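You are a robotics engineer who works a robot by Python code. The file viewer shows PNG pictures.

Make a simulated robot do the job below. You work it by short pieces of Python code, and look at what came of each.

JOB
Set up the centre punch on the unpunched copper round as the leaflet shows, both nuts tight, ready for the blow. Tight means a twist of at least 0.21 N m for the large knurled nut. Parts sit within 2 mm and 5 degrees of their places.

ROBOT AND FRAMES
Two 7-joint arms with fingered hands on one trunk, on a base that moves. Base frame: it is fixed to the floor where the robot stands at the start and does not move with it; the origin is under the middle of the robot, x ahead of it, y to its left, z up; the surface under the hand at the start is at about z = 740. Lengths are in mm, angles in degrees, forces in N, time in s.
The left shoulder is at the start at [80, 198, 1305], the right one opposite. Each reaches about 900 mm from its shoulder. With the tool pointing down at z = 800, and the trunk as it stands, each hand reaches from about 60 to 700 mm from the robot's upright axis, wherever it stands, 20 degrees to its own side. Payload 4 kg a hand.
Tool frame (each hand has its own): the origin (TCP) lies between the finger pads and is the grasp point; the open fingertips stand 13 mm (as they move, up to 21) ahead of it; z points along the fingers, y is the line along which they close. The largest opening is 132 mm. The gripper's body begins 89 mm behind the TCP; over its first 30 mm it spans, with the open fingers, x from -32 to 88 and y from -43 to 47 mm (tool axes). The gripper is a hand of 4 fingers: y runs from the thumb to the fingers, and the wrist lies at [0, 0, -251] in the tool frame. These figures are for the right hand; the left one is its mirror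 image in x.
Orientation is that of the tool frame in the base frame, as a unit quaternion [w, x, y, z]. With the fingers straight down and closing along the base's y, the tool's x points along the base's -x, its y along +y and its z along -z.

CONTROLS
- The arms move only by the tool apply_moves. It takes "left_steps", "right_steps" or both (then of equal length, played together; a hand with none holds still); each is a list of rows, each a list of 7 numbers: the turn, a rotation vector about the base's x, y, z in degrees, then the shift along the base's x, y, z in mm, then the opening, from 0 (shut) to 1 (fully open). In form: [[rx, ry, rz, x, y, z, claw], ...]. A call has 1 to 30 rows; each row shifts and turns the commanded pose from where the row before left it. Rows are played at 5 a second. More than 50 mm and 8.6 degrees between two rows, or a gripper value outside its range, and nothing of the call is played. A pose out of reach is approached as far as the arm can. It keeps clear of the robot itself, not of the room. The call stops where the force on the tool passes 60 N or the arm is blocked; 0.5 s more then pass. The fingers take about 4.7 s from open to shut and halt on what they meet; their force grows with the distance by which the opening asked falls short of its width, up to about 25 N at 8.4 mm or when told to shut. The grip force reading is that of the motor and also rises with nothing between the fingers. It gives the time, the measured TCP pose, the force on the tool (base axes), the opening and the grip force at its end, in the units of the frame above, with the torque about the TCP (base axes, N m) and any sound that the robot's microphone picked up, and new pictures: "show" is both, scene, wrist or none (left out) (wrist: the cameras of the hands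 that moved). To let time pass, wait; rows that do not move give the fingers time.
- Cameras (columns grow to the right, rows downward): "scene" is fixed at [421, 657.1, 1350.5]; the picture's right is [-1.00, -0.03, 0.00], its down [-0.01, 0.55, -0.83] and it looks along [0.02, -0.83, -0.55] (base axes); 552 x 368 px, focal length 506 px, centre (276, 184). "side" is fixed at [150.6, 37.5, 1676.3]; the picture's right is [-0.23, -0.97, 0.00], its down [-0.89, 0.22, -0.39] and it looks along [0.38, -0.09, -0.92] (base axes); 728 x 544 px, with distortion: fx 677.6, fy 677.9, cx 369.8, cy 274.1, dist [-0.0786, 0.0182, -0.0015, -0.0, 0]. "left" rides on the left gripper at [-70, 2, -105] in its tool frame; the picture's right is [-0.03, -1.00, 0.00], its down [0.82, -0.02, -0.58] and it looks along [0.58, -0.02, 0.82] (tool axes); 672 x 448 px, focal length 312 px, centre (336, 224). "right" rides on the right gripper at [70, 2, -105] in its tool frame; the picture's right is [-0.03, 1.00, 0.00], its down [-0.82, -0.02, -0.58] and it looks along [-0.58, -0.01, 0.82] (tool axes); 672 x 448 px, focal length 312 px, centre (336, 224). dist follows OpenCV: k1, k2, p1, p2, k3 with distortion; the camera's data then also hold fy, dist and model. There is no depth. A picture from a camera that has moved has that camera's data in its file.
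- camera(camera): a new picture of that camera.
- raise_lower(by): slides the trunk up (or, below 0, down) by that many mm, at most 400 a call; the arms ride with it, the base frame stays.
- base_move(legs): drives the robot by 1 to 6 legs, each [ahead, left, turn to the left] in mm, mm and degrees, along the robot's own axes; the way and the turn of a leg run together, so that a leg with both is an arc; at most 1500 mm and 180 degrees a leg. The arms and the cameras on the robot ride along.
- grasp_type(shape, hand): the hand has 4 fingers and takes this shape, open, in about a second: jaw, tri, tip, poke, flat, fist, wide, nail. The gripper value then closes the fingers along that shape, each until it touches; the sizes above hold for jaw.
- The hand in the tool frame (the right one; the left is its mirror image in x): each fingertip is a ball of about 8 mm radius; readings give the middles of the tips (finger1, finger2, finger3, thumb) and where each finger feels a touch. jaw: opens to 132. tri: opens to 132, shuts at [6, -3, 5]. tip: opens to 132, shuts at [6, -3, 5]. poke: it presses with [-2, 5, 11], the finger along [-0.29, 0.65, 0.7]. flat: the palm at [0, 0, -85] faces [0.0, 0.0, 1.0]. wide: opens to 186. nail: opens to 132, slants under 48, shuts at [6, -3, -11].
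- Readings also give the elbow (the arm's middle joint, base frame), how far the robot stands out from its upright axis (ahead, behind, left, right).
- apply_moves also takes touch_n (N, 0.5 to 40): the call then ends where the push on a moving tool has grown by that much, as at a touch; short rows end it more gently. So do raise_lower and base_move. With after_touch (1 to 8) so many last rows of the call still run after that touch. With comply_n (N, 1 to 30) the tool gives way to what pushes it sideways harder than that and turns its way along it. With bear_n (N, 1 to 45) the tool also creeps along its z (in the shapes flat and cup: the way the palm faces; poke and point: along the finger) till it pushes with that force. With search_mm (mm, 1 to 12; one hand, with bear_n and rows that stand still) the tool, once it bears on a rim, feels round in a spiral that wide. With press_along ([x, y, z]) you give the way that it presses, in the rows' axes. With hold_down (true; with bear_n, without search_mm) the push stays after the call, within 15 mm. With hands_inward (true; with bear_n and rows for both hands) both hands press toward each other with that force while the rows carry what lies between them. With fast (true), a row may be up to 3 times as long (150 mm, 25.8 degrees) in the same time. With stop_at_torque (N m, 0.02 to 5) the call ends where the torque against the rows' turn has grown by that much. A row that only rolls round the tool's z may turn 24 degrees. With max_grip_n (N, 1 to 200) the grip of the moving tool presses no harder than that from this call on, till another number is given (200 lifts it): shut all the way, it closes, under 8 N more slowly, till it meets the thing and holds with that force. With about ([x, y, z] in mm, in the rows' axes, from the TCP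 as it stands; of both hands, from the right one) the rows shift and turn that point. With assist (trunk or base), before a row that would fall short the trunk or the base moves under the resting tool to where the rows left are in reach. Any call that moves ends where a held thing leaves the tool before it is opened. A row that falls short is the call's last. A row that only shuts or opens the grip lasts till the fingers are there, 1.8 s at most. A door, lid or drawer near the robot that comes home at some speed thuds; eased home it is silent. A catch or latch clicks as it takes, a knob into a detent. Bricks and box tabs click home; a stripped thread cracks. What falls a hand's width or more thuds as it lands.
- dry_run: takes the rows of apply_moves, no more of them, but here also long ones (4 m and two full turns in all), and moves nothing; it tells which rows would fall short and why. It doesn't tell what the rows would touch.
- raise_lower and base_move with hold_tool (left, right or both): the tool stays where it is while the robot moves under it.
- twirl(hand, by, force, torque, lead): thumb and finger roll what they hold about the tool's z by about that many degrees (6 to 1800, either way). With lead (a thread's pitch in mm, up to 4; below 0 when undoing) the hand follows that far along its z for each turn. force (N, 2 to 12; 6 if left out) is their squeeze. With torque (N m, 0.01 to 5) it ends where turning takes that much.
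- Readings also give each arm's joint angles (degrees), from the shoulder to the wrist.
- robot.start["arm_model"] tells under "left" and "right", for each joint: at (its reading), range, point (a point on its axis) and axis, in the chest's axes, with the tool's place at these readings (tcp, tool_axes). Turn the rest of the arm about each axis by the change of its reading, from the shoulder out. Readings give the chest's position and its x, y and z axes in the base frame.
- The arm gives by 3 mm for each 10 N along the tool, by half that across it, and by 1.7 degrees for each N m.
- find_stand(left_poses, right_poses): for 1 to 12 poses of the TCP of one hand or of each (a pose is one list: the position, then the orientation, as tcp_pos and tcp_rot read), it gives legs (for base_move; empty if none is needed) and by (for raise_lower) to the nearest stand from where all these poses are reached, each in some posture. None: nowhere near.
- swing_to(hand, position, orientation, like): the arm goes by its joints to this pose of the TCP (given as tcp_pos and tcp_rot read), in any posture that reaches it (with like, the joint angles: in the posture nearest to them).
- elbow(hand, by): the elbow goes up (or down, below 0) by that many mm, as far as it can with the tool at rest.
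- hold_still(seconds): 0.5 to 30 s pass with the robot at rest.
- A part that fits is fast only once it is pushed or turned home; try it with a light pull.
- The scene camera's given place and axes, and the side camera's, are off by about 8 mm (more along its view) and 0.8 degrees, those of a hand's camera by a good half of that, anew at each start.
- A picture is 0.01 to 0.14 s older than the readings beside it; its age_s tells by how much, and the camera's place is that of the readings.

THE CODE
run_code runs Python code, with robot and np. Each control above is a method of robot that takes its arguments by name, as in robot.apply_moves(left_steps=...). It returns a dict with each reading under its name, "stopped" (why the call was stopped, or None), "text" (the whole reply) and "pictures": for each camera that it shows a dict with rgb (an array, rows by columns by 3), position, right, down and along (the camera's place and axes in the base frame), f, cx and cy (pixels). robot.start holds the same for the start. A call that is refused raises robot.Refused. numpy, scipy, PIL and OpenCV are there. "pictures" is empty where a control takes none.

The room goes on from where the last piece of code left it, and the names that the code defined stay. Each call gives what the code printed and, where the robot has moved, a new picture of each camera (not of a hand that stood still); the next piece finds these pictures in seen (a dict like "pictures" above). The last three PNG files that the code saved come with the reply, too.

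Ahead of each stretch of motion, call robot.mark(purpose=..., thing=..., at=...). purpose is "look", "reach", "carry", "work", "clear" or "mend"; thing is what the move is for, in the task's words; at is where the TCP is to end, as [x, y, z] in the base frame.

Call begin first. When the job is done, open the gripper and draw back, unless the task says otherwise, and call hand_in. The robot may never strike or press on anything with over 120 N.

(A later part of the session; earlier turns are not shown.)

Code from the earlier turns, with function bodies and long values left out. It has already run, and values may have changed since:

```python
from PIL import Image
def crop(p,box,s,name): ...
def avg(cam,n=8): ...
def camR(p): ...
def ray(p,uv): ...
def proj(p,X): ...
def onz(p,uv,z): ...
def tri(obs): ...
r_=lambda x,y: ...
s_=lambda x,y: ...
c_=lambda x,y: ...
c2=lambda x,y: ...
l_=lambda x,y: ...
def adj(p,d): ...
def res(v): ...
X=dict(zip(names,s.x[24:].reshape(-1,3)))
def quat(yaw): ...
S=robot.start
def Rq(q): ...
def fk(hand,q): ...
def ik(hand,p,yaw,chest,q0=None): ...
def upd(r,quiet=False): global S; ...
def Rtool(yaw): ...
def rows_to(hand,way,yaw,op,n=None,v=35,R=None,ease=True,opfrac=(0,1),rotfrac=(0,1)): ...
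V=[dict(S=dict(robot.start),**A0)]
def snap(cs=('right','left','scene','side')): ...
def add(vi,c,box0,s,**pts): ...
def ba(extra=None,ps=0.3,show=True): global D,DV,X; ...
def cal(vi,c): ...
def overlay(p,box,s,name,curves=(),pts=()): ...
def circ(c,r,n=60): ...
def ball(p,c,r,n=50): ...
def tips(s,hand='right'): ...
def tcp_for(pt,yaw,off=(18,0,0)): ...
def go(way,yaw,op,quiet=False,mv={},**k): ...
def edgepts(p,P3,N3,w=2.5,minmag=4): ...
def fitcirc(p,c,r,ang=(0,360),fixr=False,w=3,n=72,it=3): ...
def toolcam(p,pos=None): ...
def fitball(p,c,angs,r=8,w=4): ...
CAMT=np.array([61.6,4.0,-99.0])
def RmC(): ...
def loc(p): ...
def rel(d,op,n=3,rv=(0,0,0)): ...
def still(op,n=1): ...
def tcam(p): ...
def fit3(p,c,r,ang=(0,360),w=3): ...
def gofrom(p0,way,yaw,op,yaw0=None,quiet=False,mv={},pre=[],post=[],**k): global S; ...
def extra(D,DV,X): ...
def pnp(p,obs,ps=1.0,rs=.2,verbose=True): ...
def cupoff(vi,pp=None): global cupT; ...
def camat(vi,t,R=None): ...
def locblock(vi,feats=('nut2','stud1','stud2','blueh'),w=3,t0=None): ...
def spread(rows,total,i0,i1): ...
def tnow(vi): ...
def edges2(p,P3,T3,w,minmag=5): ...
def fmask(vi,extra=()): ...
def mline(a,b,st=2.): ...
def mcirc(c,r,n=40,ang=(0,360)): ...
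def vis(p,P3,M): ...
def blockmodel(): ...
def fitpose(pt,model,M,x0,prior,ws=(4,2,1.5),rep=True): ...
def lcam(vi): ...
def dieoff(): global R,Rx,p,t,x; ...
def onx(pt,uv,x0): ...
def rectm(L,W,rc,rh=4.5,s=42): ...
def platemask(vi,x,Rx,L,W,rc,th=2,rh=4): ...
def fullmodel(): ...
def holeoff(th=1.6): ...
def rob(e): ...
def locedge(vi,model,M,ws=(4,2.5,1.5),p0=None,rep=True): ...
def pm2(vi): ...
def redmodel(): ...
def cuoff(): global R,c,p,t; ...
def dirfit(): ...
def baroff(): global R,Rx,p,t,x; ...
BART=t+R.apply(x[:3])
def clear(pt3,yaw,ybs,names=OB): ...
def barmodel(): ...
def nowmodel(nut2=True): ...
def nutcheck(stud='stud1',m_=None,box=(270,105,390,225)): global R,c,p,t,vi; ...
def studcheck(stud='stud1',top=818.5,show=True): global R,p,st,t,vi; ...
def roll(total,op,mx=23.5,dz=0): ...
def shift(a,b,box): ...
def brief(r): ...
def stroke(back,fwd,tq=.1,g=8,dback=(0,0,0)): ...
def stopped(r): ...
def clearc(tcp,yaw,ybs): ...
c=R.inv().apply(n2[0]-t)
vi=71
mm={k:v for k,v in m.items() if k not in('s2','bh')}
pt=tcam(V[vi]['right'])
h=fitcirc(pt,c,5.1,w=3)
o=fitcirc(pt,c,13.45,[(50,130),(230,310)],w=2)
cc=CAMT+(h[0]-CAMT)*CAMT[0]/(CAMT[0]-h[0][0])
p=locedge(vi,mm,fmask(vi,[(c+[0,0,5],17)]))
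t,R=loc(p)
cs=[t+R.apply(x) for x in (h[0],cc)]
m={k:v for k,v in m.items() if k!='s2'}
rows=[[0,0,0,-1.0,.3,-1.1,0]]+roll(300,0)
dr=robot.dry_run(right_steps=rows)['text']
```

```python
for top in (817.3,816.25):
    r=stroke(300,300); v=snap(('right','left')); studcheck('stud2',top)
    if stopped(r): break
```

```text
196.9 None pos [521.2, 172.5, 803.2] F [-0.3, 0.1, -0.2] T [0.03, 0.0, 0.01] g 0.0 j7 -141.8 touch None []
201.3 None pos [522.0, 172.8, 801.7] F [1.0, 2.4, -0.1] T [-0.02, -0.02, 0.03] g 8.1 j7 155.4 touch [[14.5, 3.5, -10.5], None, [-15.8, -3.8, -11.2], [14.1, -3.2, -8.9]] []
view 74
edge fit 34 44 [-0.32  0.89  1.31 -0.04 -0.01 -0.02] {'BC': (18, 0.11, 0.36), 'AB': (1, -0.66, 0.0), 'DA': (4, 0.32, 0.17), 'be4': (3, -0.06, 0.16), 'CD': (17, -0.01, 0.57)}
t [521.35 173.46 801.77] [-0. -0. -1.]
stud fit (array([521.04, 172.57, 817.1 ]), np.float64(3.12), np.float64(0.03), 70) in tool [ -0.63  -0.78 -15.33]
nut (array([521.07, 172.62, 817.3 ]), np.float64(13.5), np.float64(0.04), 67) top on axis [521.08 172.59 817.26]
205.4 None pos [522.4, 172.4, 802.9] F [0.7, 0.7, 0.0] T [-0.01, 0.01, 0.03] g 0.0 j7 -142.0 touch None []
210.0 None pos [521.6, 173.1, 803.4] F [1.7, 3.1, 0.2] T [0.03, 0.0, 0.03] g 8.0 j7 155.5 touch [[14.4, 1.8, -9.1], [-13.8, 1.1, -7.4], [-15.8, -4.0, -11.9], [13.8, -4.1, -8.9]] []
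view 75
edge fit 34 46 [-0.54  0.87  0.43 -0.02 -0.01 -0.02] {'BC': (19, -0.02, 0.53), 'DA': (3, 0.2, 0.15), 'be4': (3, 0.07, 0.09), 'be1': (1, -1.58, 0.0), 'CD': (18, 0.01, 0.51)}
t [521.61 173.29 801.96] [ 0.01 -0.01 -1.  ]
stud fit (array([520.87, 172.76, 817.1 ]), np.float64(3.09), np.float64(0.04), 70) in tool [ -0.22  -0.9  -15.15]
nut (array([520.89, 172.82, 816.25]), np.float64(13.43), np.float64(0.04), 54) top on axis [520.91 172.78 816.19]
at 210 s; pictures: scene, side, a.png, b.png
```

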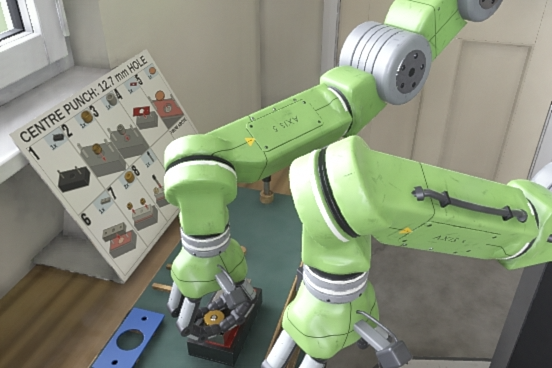

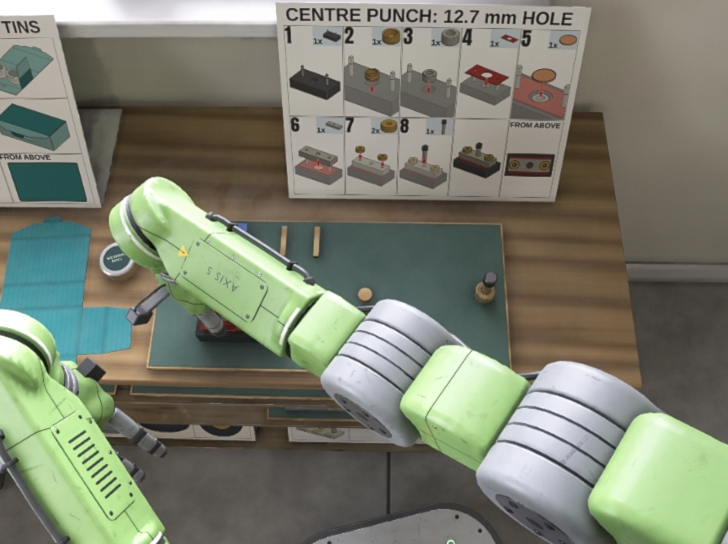

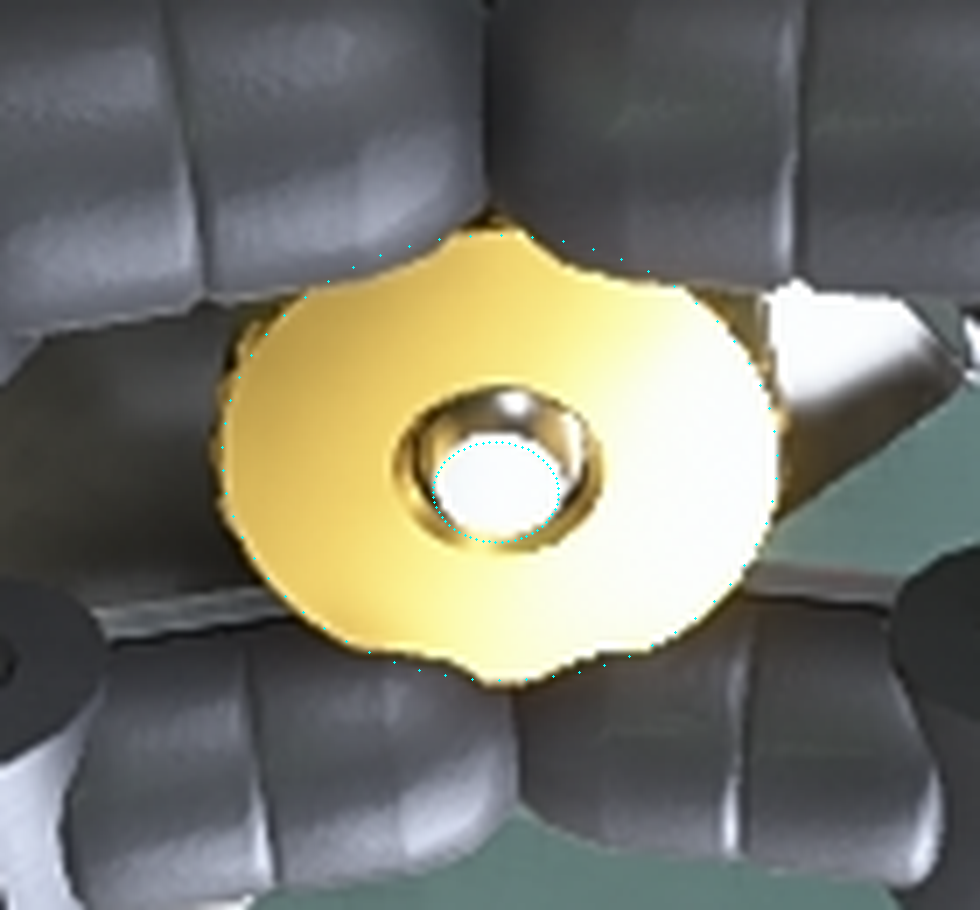

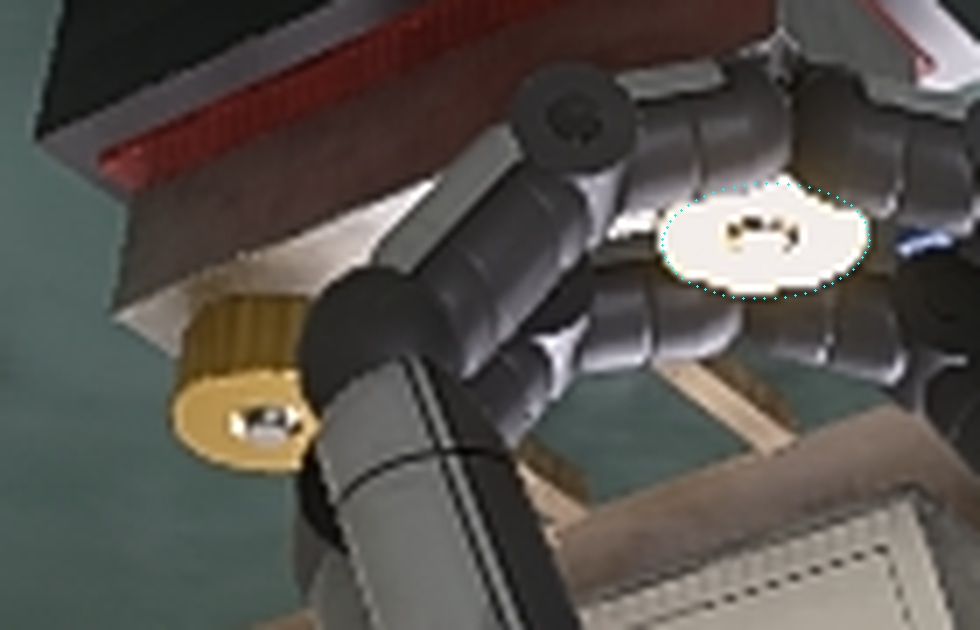

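```python
r=stroke(316,262); v=snap(('right','left')); studcheck('stud2',815.3)
r=upd(robot.apply_moves(right_steps=[[0,0,-3.5,0,0,0,0]]*16,max_grip_n=25,stop_at_torque=.36)); v=snap(('right','left')); studcheck('stud2',815.2)
```

```text
214.3 None pos [521.3, 171.2, 803.8] F [-0.8, 0.2, 0.1] T [0.0, -0.02, -0.02] g 0.0 j7 -157.5 touch None []
218.3 stopped in row 12 (right hand): the torque grew by the amount asked; the commanded pose is now the measured one pos [520.6, 173.1, 802.2] F [0.5, 0.7, 1.3] T [0.02, 0.01, 0.0] g 7.6 j7 26.5 touch [[14.0, 0.1, -7.2], None, [-14.9, -0.7, -6.0], [16.7, -1.5, -9.7]] ['stopped in row 12 (right hand): the torque grew by the amount asked; the commanded pose is now the measured one']
view 76
edge fit 117 178 [-0.1  -0.73  0.01 -0.04  0.1  -0.11] {'BC': (24, 0.04, 0.37), 'DA': (24, 0.13, 0.49), 'be4': (22, 0.49, 0.52), 'be2': (23, -0.01, 0.44), 'bh': (14, 0.07, 0.9), 'bc': (57, -0.31, 0.61), 'CD': (3, -1.31, 0.06)}
t [519.87 171.68 801.96] [-0.  0. -1.]
stud fit (array([520.78, 171.69, 817.1 ]), np.float64(3.02), np.float64(0.06), 65) in tool [ -0.29  -0.81 -15.14]
nut (array([520.9 , 171.84, 815.3 ]), np.float64(13.52), np.float64(0.09), 50) top on axis [520.83 171.67 815.56]
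clock: 221.2
right_tcp_pos: [518.3, 173.3, 802.4]
right_tcp_rot: [-0.003, -0.433, 0.902, 0.0]
right_ft_force: [0.7, 1.9, 1.1]
right_torque: [-0.08, 0.02, 0.24]
right_gripper_width: 0.2
right_grasp_force: 24.5
right_shape: nail
right_fingertips: [[18.0, 3.0, -11.4], [-18.6, 6.7, -10.2], [-18.5, -3.3, -11.3], [19.7, -4.4, -11.5]]
right_joint angles: [-40.1, 47.4, 2.0, 34.7, 148.7, 101.5, 47.4]
right joints allow a turn about the tool's z of: [120.0, -220.0]
stopped in row 7 (right hand): the torque grew by the amount asked; the commanded pose is now the measured one
view 77
edge fit 124 164 [-1.72 -0.79 -0.24  0.07 -0.03 -0.14] {'BC': (26, 0.3, 0.64), 'DA': (26, 0.07, 0.29), 'be4': (21, 0.49, 0.31), 'be2': (22, 0.11, 0.42), 'be1': (2, -0.28, 0.01), 'bc': (57, -0.05, 0.39), 'n1': (2, 1.29, 0.63)}
t [518.89 172.78 802.58] [-0.01 -0.   -1.  ]
stud fit (array([521.04, 172.27, 817.1 ]), np.float64(3.52), np.float64(0.09), 54) in tool [ -0.87  -1.96 -14.54]
nut (array([520.84, 171.79, 815.2 ]), np.float64(13.67), np.float64(0.08), 51) top on axis [521.18 172.14 814.53]
at 221 s; pictures: scene, right, side, a.png, b.png
```

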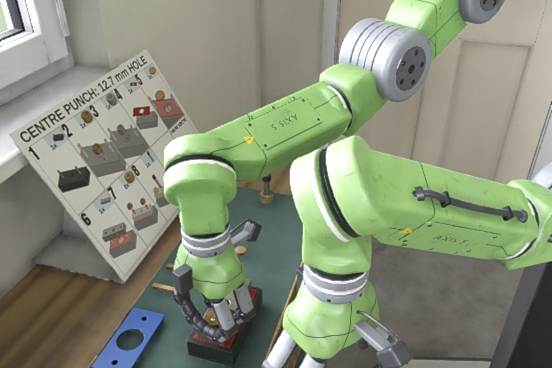

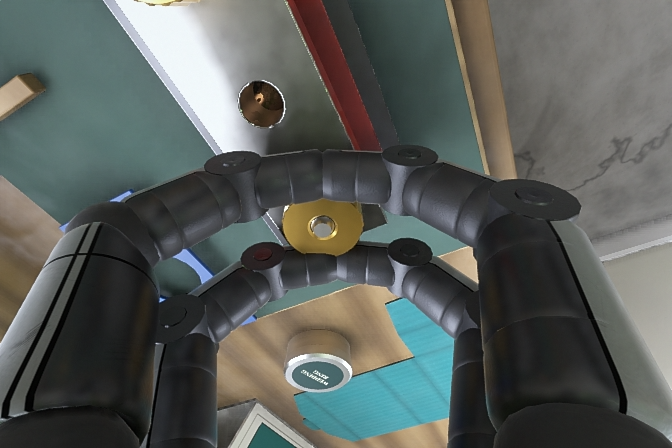

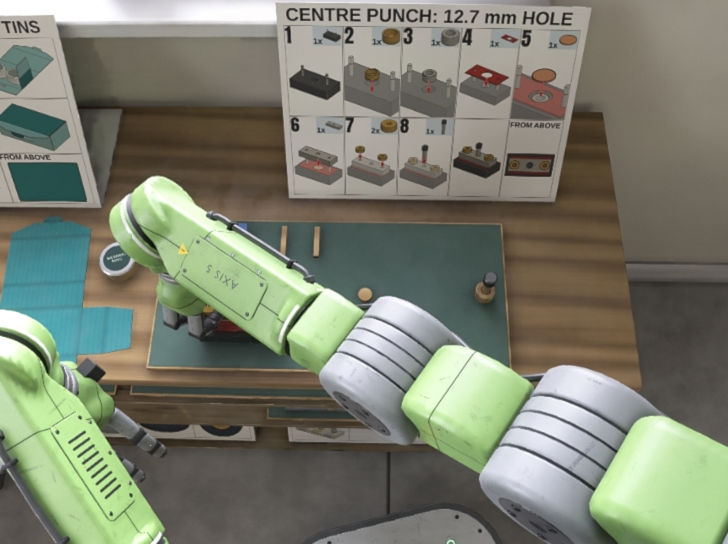

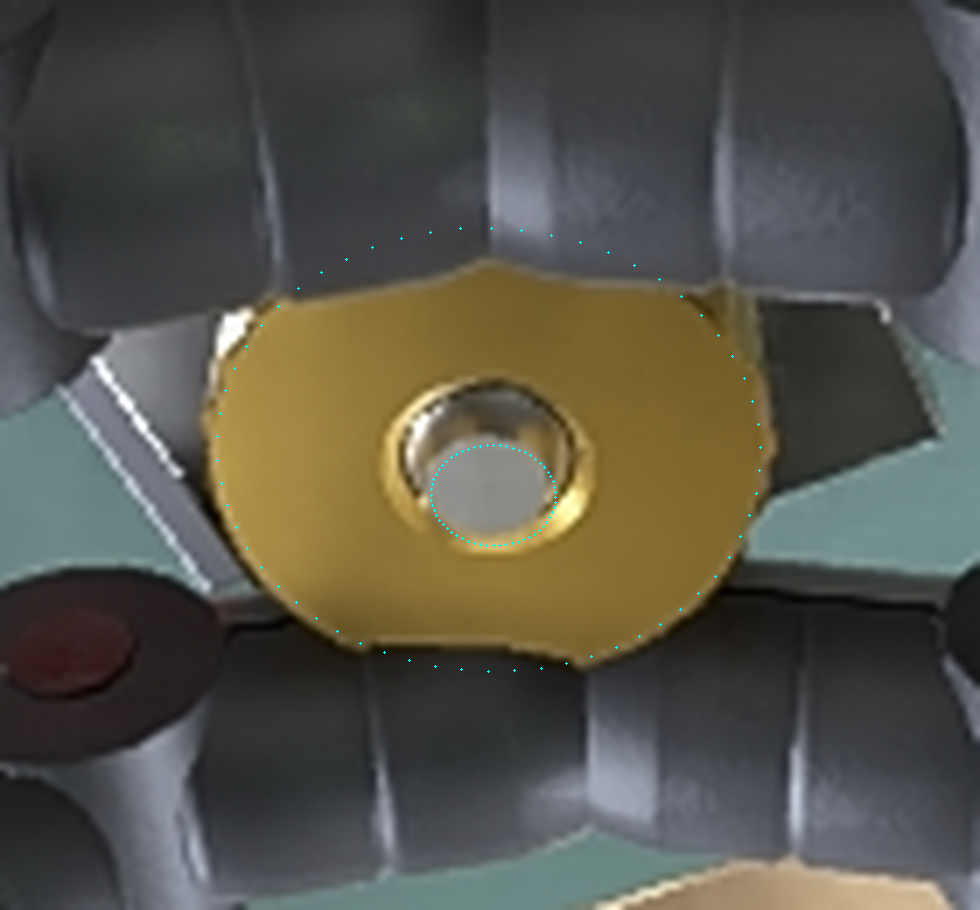

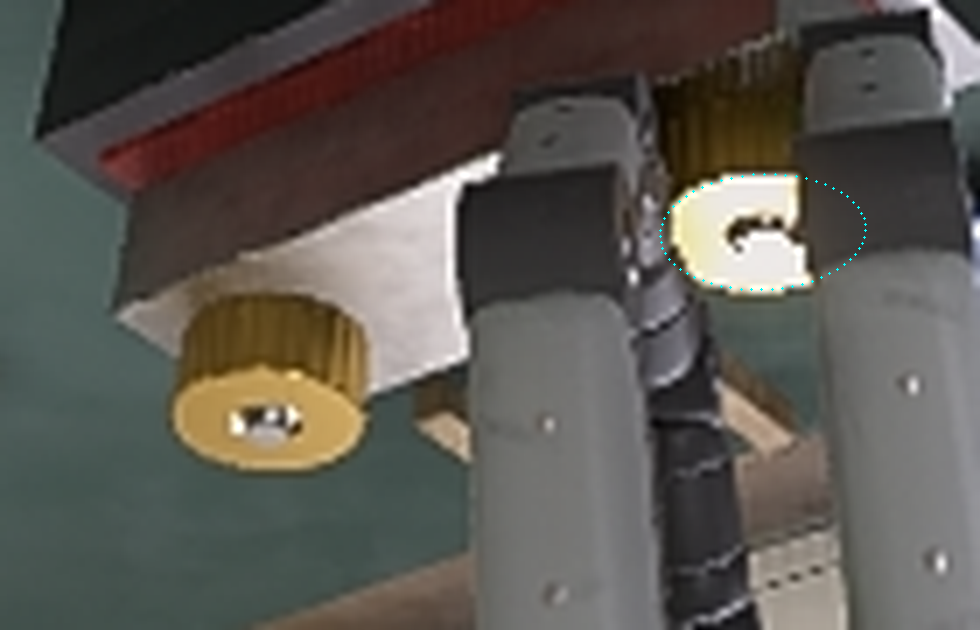

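```python
r=upd(robot.apply_moves(right_steps=[[0,0,-2,0,0,.2,0],[0,0,-2.5,0,0,.2,0],[0,0,-1.5,0,0,.1,0]],stop_at_torque=.25)); v=snap(('right','left')); studcheck('stud2',815.4)
for nm,box in dict(far=(252,315,290,360),near=(345,275,405,315),blue=(400,345,450,400)).items(): print('  ',nm,shift(V[67]['left']['rgb'],V[-1]['left']['rgb'],box))
ims=[Image.fromarray(V[k]['right']['rgb']).crop((275,190,370,260)).resize((665,490),Image.LANCZOS) for k in (-3,-2,-1)]
Image.fromarray(np.hstack([np.array(i) for i in ims])).save('a.png')
crop(V[-1]['right'],(200,60,320,150),8,'c.png')
```

```text
clock: 222.4
right_tcp_pos: [518.7, 173.2, 802.4]
right_tcp_rot: [-0.006, -0.386, 0.922, 0.0]
right_ft_force: [0.6, 0.4, 0.7]
right_torque: [-0.08, 0.05, 0.46]
right_gripper_width: 0.2
right_grasp_force: 24.3
right_shape: nail
right_fingertips: [[17.6, 2.6, -11.1], [-18.2, 8.0, -10.6], [-18.3, -1.0, -10.4], [19.7, -4.4, -11.5]]
right_joint angles: [-40.0, 47.9, 1.4, 34.4, 148.8, 101.4, 53.1]
right joints allow a turn about the tool's z of: [110.0, -230.0]
view 78
edge fit 123 179 [-1.22 -1.46  0.12  0.09  0.02 -0.17] {'BC': (28, 0.32, 0.68), 'DA': (29, 0.17, 0.34), 'be4': (23, 0.21, 0.39), 'be2': (20, -0.01, 0.34), 'be1': (1, -0.13, 0.0), 'bc': (55, -0.04, 0.49), 'n1': (4, 0.31, 0.69)}
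t [519.29 172.69 802.6 ] [-0.01 -0.   -1.  ]
stud fit (array([520.86, 171.84, 817.1 ]), np.float64(3.1), np.float64(0.05), 57) in tool [ -0.35  -1.68 -14.52]
nut (array([521.03, 171.81, 815.4 ]), np.float64(13.51), np.float64(0.09), 50) top on axis [520.95 171.74 815.55]
   far (0.939, array([-0.18, -0.42]))
   near (0.848, array([0.4 , 0.22]))
   blue (0.942, array([ 0.29, -0.16]))
at 222 s; pictures: scene, right, side, b.png, a.png, c.png
```

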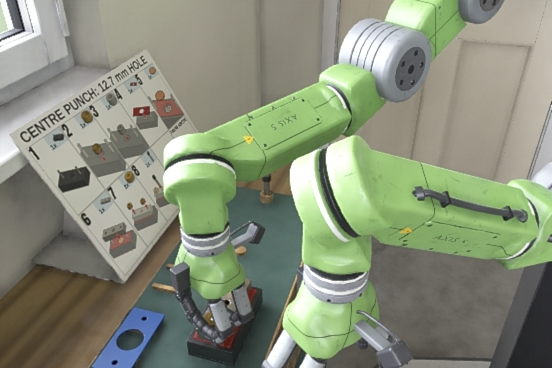

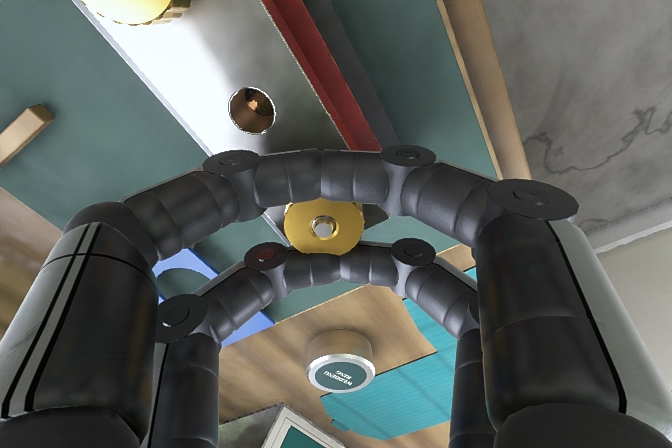

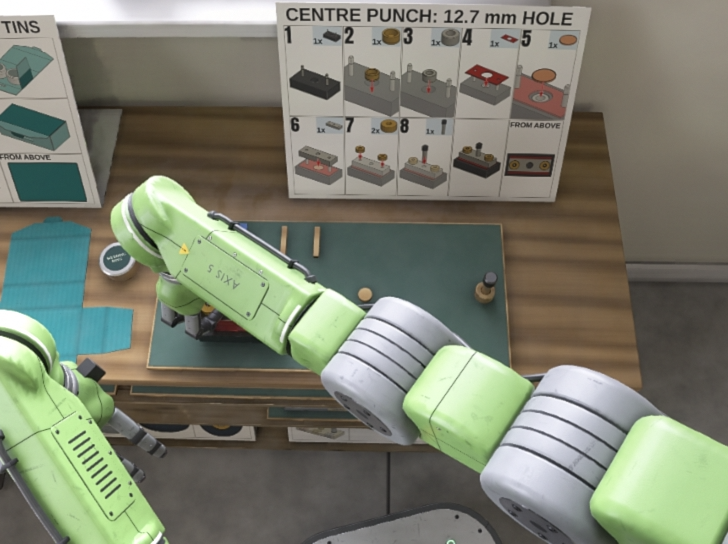

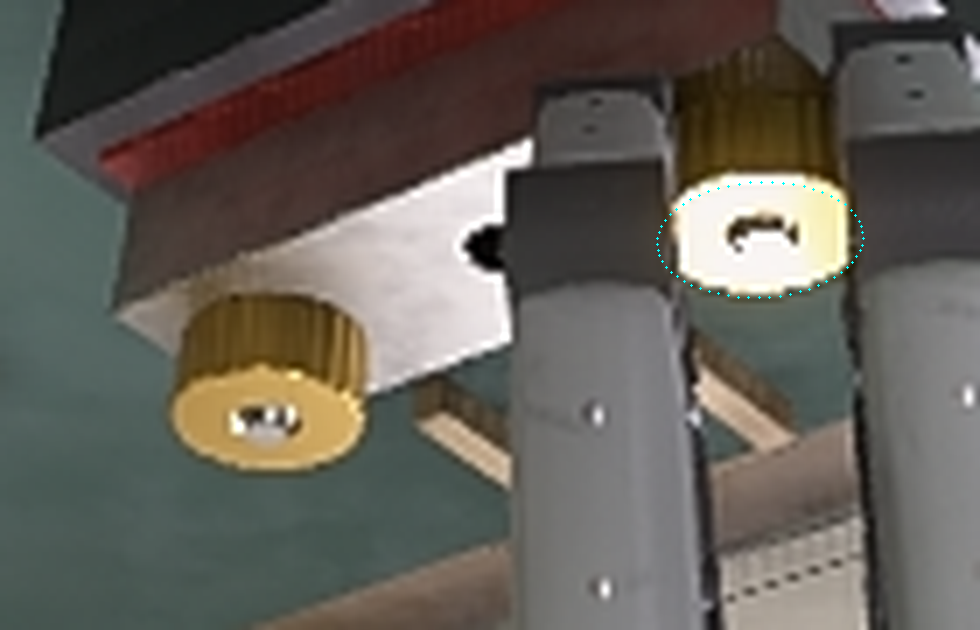

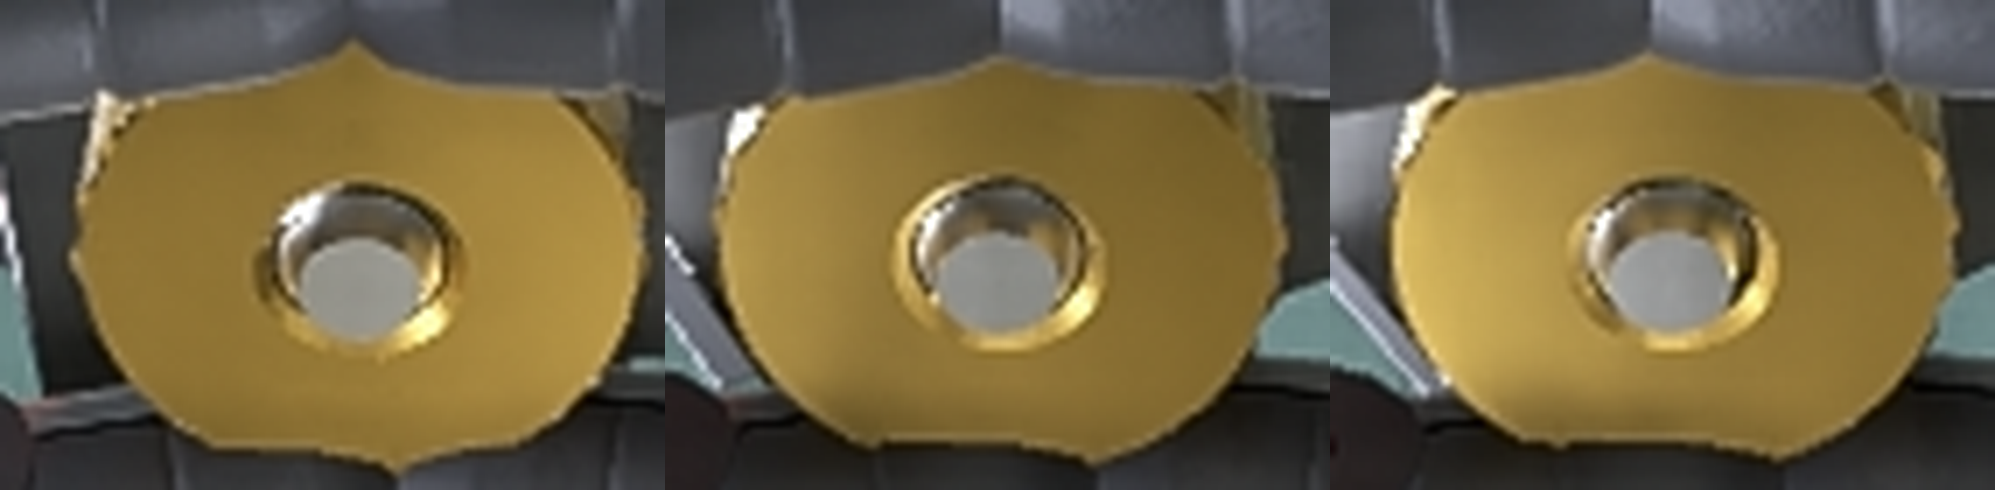

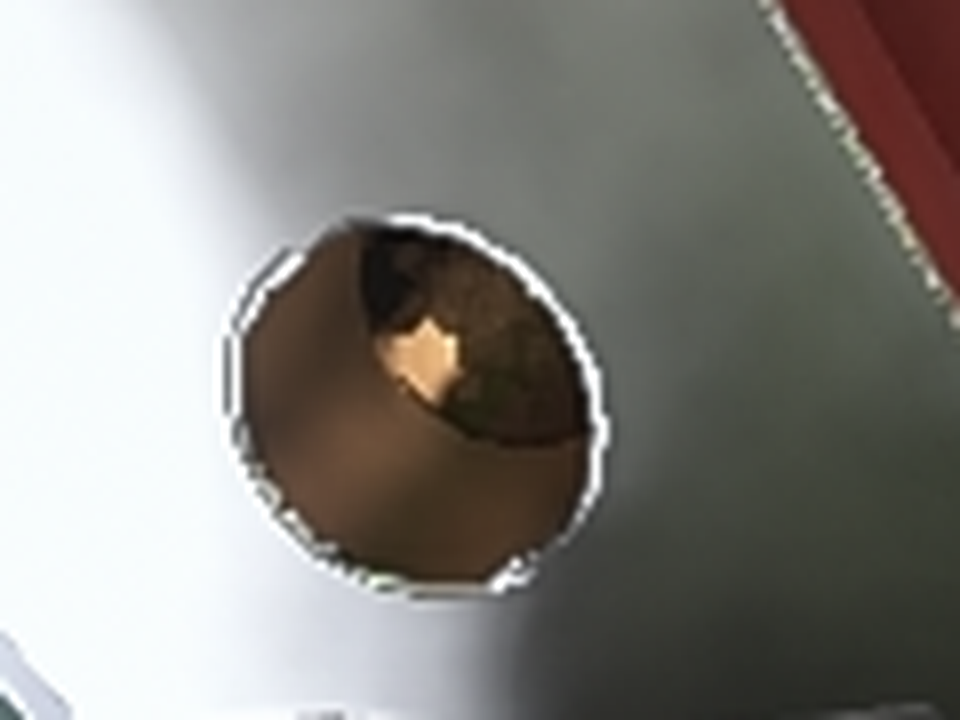

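```python
YP=45
robot.mark(purpose='clear',thing='second knurled nut',at=[519.3,172.7,835.])
brief(upd(robot.apply_moves(right_steps=still(19,1)),1))
tgt=tcp_for([*X['punch'][:2],819],YP,(18.2,0,0))
robot.mark(purpose='reach',thing='centre punch',at=[float(tgt[0]),float(tgt[1]),797.5])
S['right_tcp_pos']=list(t)
rows=rows_to('right',[[t[0],t[1],848],[tgt[0],tgt[1],850],tgt],YP,33,n=20)
print(np.cumsum(np.array(rows),0)[:,2:6].round(0).tolist())
dr=robot.dry_run(right_steps=rows)['text']; print(dr)
if dr.startswith('every'):
    r=upd(robot.apply_moves(right_steps=rows)); v=snap()
    crop(v['left'],(250,280,410,420),6,'c.png')
```

```text
223.9 None pos [520.3, 174.2, 802.8] F [0.3, -0.5, -0.6] T [-0.03, 0.02, 0.02] g 0.0 j7 53.9 touch None []
[[0.0, 0.0, 0.0, 3.0], [0.0, 0.0, 0.0, 12.0], [0.0, 0.0, 0.0, 27.0], [0.0, -1.0, -9.0, 42.0], [0.0, -3.0, -31.0, 46.0], [0.0, -6.0, -57.0, 46.0], [0.0, -9.0, -86.0, 46.0], [0.0, -12.0, -116.0, 46.0], [0.0, -16.0, -148.0, 46.0], [0.0, -19.0, -180.0, 46.0], [0.0, -23.0, -213.0, 47.0], [0.0, -26.0, -245.0, 47.0], [0.0, -30.0, -275.0, 47.0], [0.0, -33.0, -304.0, 47.0], [0.0, -35.0, -330.0, 47.0], [0.0, -38.0, -353.0, 47.0], [0.0, -40.0, -370.0, 42.0], [0.0, -40.0, -373.0, 29.0], [0.0, -40.0, -373.0, 20.0], [0.0, -40.0, -373.0, 16.0]]
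every row is in reach
right fingertips at the last pose, as now bent (base frame): [[454.0, -199.0, 831.0], [480.0, -174.0, 830.0], [506.0, -200.0, 830.0], [480.0, -225.0, 831.0]]
clock: 228.7
right_tcp_pos: [480.2, -199.6, 819.1]
right_tcp_rot: [0.001, -0.381, 0.924, -0.001]
right_ft_force: [0.1, 1.2, -0.7]
right_torque: [0.0, -0.02, -0.02]
right_gripper_width: 31.4
right_grasp_force: 0.1
right_shape: nail
right_fingertips: [[17.9, 23.8, -10.9], [-16.9, 23.8, -9.7], [-17.8, -24.4, -9.9], [17.7, -23.7, -11.1]]
right_joint angles: [0.3, -7.0, 37.1, 75.3, 130.9, 133.2, -4.2]
right joints allow a turn about the tool's z of: [180.0, -180.0]
view 79
at 229 s; pictures: scene, right, side, c.png
```

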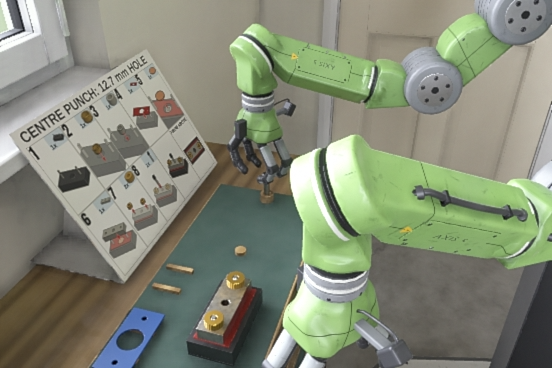

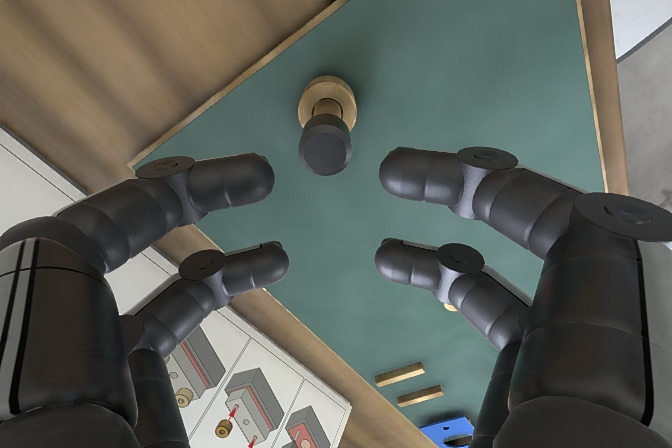

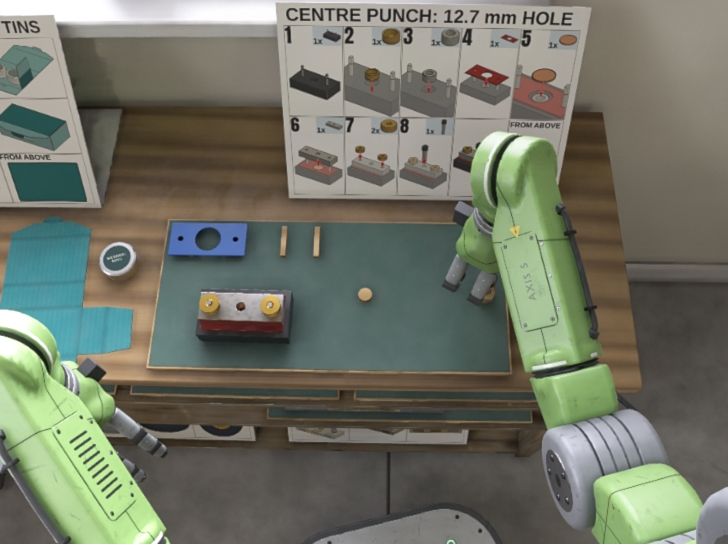

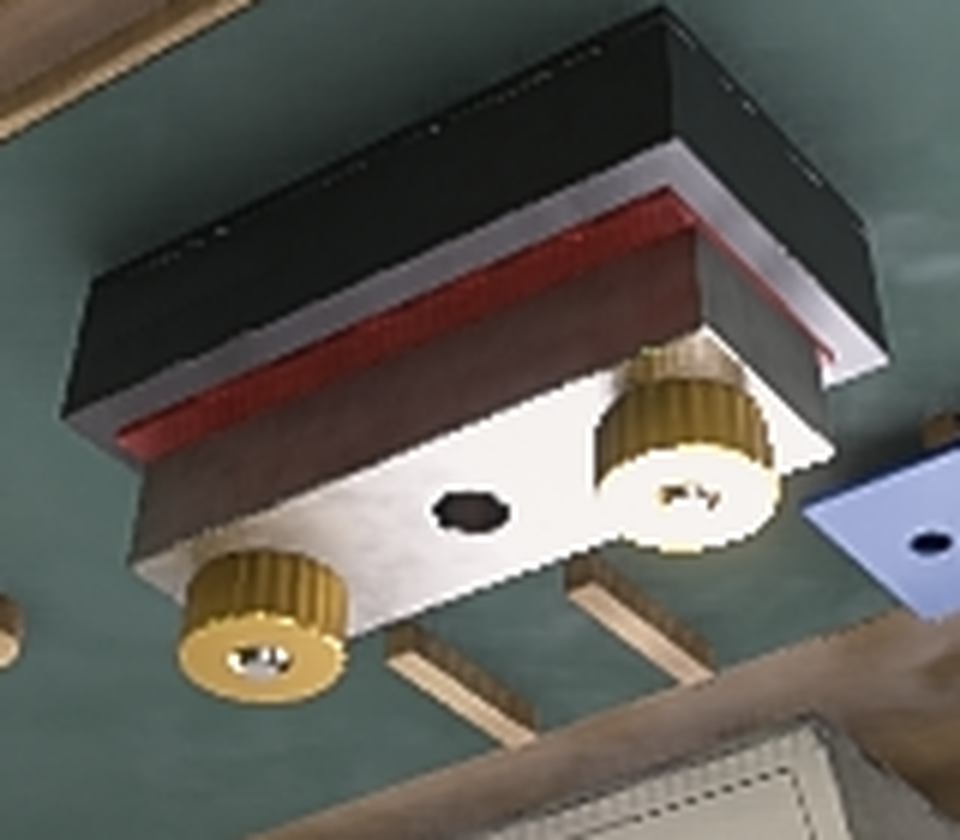

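```python
vi=79
p=camat(vi,tnow(vi)); t,R=loc(p); print(t,R.apply([0,0,1]))
f=fitcirc(p,X['punch'],7.5,w=3); print(f, R.inv().apply(f[0]-t))
g=fitcirc(p,[*f[0][:2],768.5],14,w=3); print(g,R.inv().apply(g[0]-t))
overlay(p,(280,65,380,185),8,'a.png',[circ(f[0],7.5),circ(f[0]-[0,0,2],9.5),circ(f[0]-[0,0,16],9.5),circ(g[0],14),circ(g[0],6.35)])
```

```text
[ 479.85 -199.32  818.88] [ 0.  0. -1.]
(array([ 466.79, -213.44,  814.72]), np.float64(7.48), np.float64(0.04), 56) [19.23 -0.8   4.13]
(array([ 466.25, -213.89,  768.5 ]), np.float64(13.79), np.float64(0.03), 50) [19.97 -0.78 50.35]
at 229 s; pictures: a.png
```

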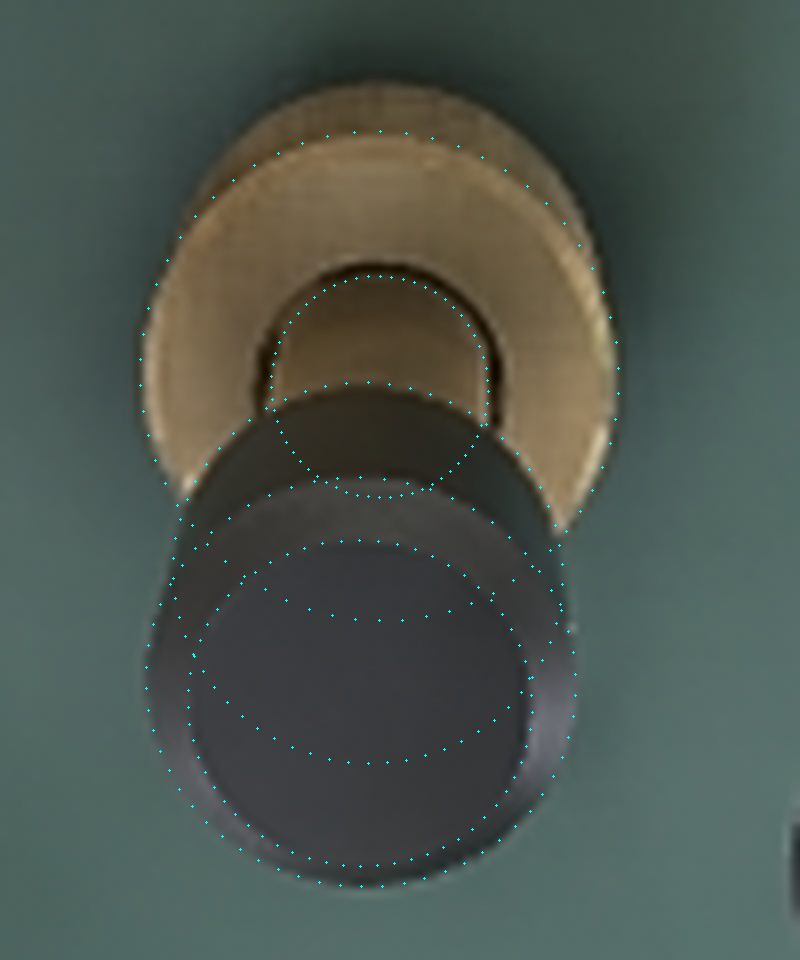

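```python
d=R.apply([1.2,-1.0,22.6]); r=upd(robot.apply_moves(right_steps=rel(d,28,6),touch_n=3),1); brief(r); v=snap(('right',)); vi=len(V)-1
pt=tcam(V[vi]['right']); c,e,n=fit3(pt,[18,.2,-18.5],7.48,w=4); print(c,e,n)
p=camat(vi,tnow(vi)); t,R=loc(p); f=fitcirc(p,X['punch'],7.5,w=4); print(t,f,R.inv().apply(f[0]-t))
g=fitcirc(p,[*f[0][:2],768.5],13.8,[(100,350)],w=3); print(g,R.inv().apply(g[0]-t))
overlay(p,(260,75,400,225),6,'a.png',[circ(f[0],7.5),circ(f[0]-[0,0,2],9.5),circ(f[0]-[0,0,16],9.5),circ(g[0],14)])
```

```text
230.4 None pos [481.2, -200.8, 797.3] F [-0.3, -0.1, -0.6] T [0.08, -0.02, -0.02] g 0.0 j7 -0.9 touch None []
view 80
[ 19.82   0.5  -21.3 ] 0.12 64
[ 481.25 -200.66  797.01] (array([ 468.06, -212.89,  814.72]), np.float64(7.9), np.float64(0.13), 57) [ 17.94   0.64 -17.75]
(array([ 467.37, -213.97,  768.5 ]), np.float64(13.77), np.float64(0.04), 49) [19.28  0.38 28.47]
at 230 s; pictures: scene, right, side, a.png
```

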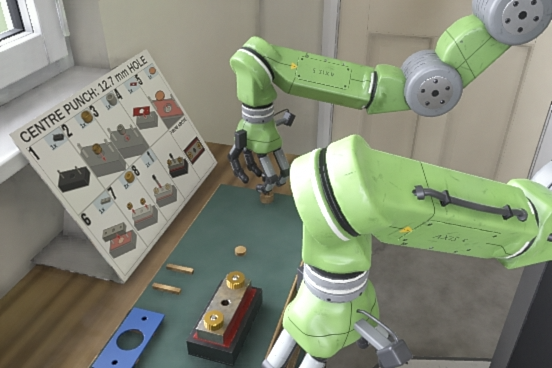

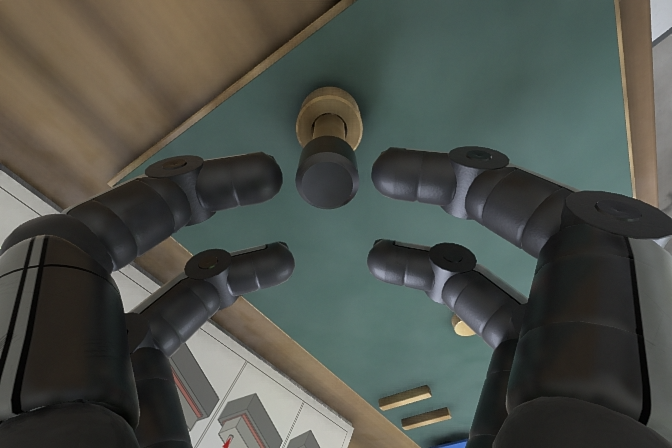

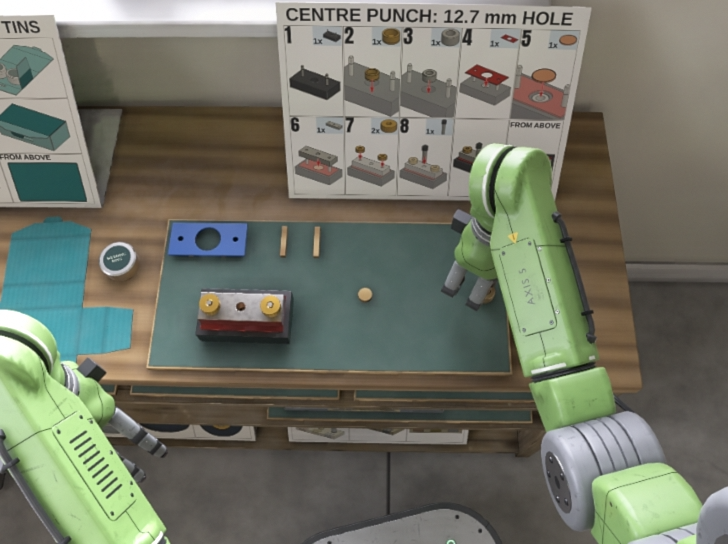

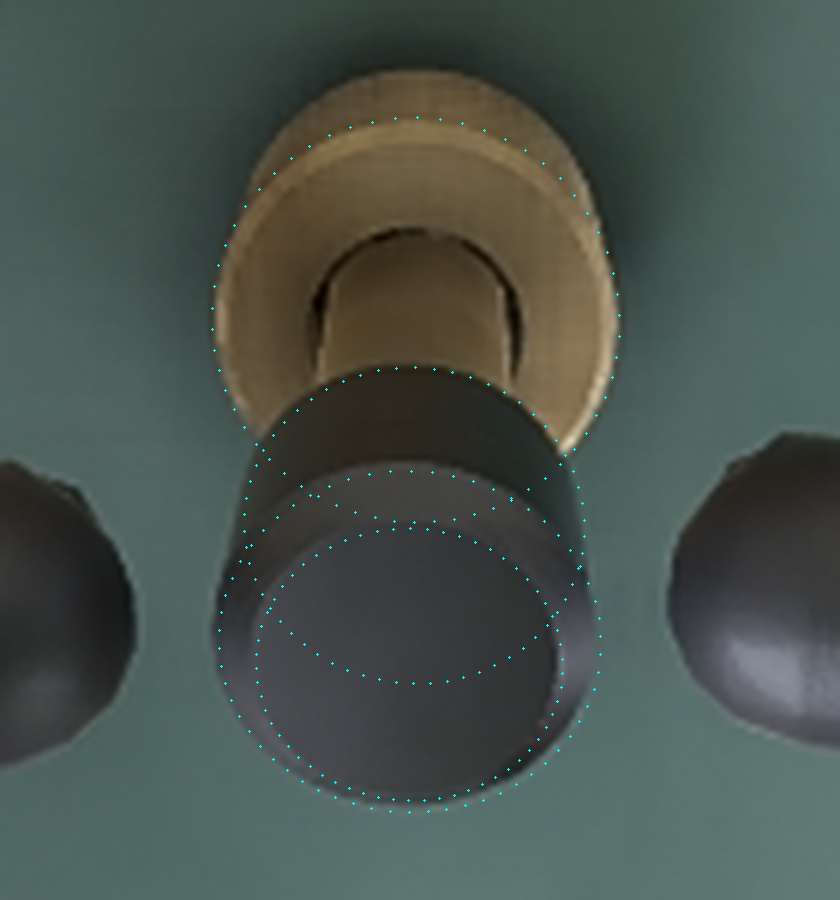

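```python
r=upd(robot.apply_moves(right_steps=still(0,1),max_grip_n=10)); v=snap(('right',)); vi=len(V)-1
crop(V[vi]['right'],(260,75,400,225),6,'a.png')
```

```text
clock: 232.7
right_tcp_pos: [481.2, -200.9, 796.9]
right_tcp_rot: [0.001, -0.381, 0.925, -0.001]
right_ft_force: [-0.2, -0.4, 0.4]
right_mean force: [-0.11, 0.09, 0.11]
right_torque: [0.05, -0.01, 0.01]
right_gripper_width: 6.9
right_grasp_force: 10.1
right_shape: nail
right_fingertips: [[18.0, 15.5, -11.2], [-17.8, 6.6, -11.6], [-18.0, -5.3, -12.5], [18.0, -14.1, -11.6]]
right_touch: [[19.2, 10.2, -11.1], -, -, [18.3, -8.8, -10.2]]
right_joint angles: [0.6, -5.7, 33.2, 74.7, 134.5, 127.8, -0.9]
right joints allow a turn about the tool's z of: [170.0, -180.0]
view 81
at 233 s; pictures: scene, right, side, a.png
```

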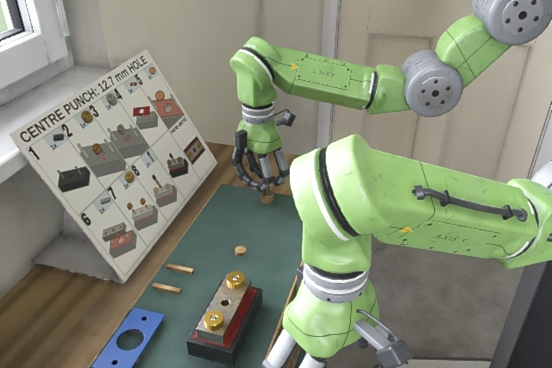

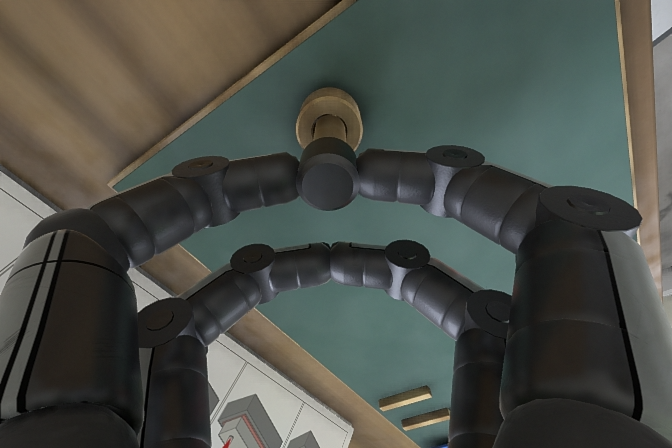

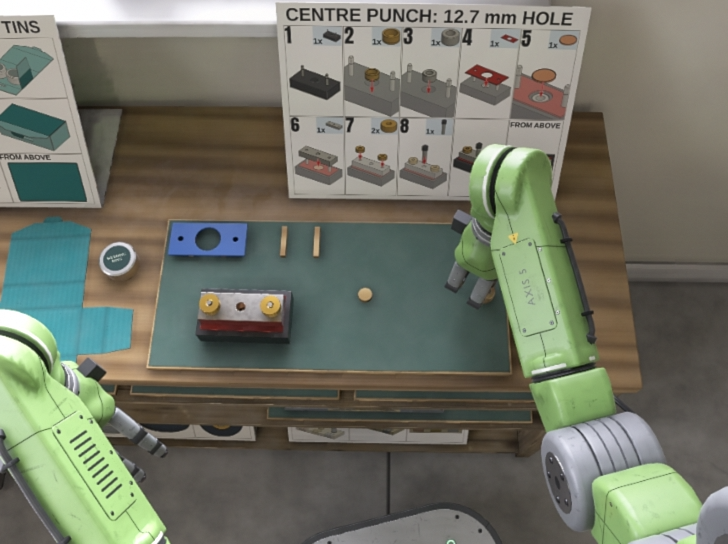

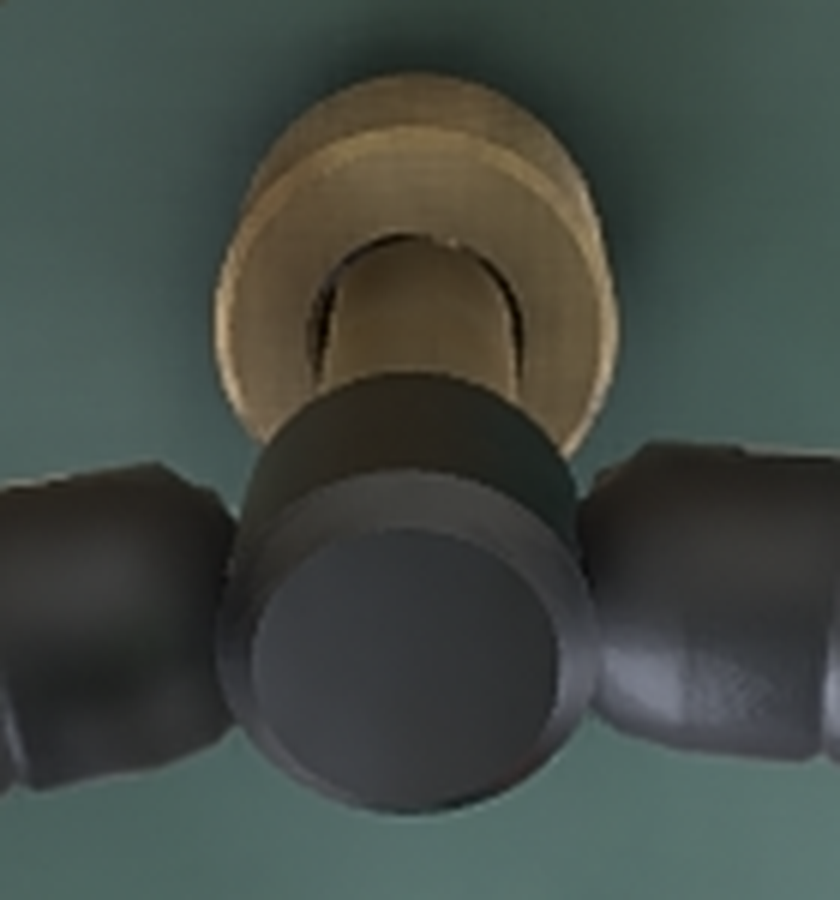

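```python
fin=tcp_for([*BART[:2],830],YP,(18.3,.5,0))
robot.mark(purpose='carry',thing='centre punch',at=[float(x) for x in fin])
rows=[[0,0,0,0,0,z,0] for z in (1.5,3,4,4,4,4,4,3)]
r=upd(robot.apply_moves(right_steps=rows)); v=snap(); vi=len(V)-1
crop(V[vi]['right'],(260,55,400,225),6,'a.png'); crop(V[vi]['scene'],(225,130,305,215),10,'b.png')
```

```text
clock: 234.7
right_tcp_pos: [481.3, -199.6, 823.3]
right_tcp_rot: [0.001, -0.381, 0.925, 0.0]
right_ft_force: [0.0, 0.6, -1.1]
right_torque: [0.0, -0.01, 0.02]
right_gripper_width: 6.3
right_grasp_force: 10.0
right_shape: nail
right_fingertips: [[18.0, 15.5, -11.2], [-17.8, 6.6, -11.6], [-18.0, -5.3, -12.5], [18.0, -14.1, -11.6]]
right_touch: [[19.0, 10.1, -10.6], -, -, [18.3, -9.0, -11.6]]
right_joint angles: [0.5, -7.3, 37.8, 75.5, 130.2, 134.3, -5.1]
right joints allow a turn about the tool's z of: [180.0, -180.0]
view 82
at 235 s; pictures: scene, right, side, a.png, b.png
```

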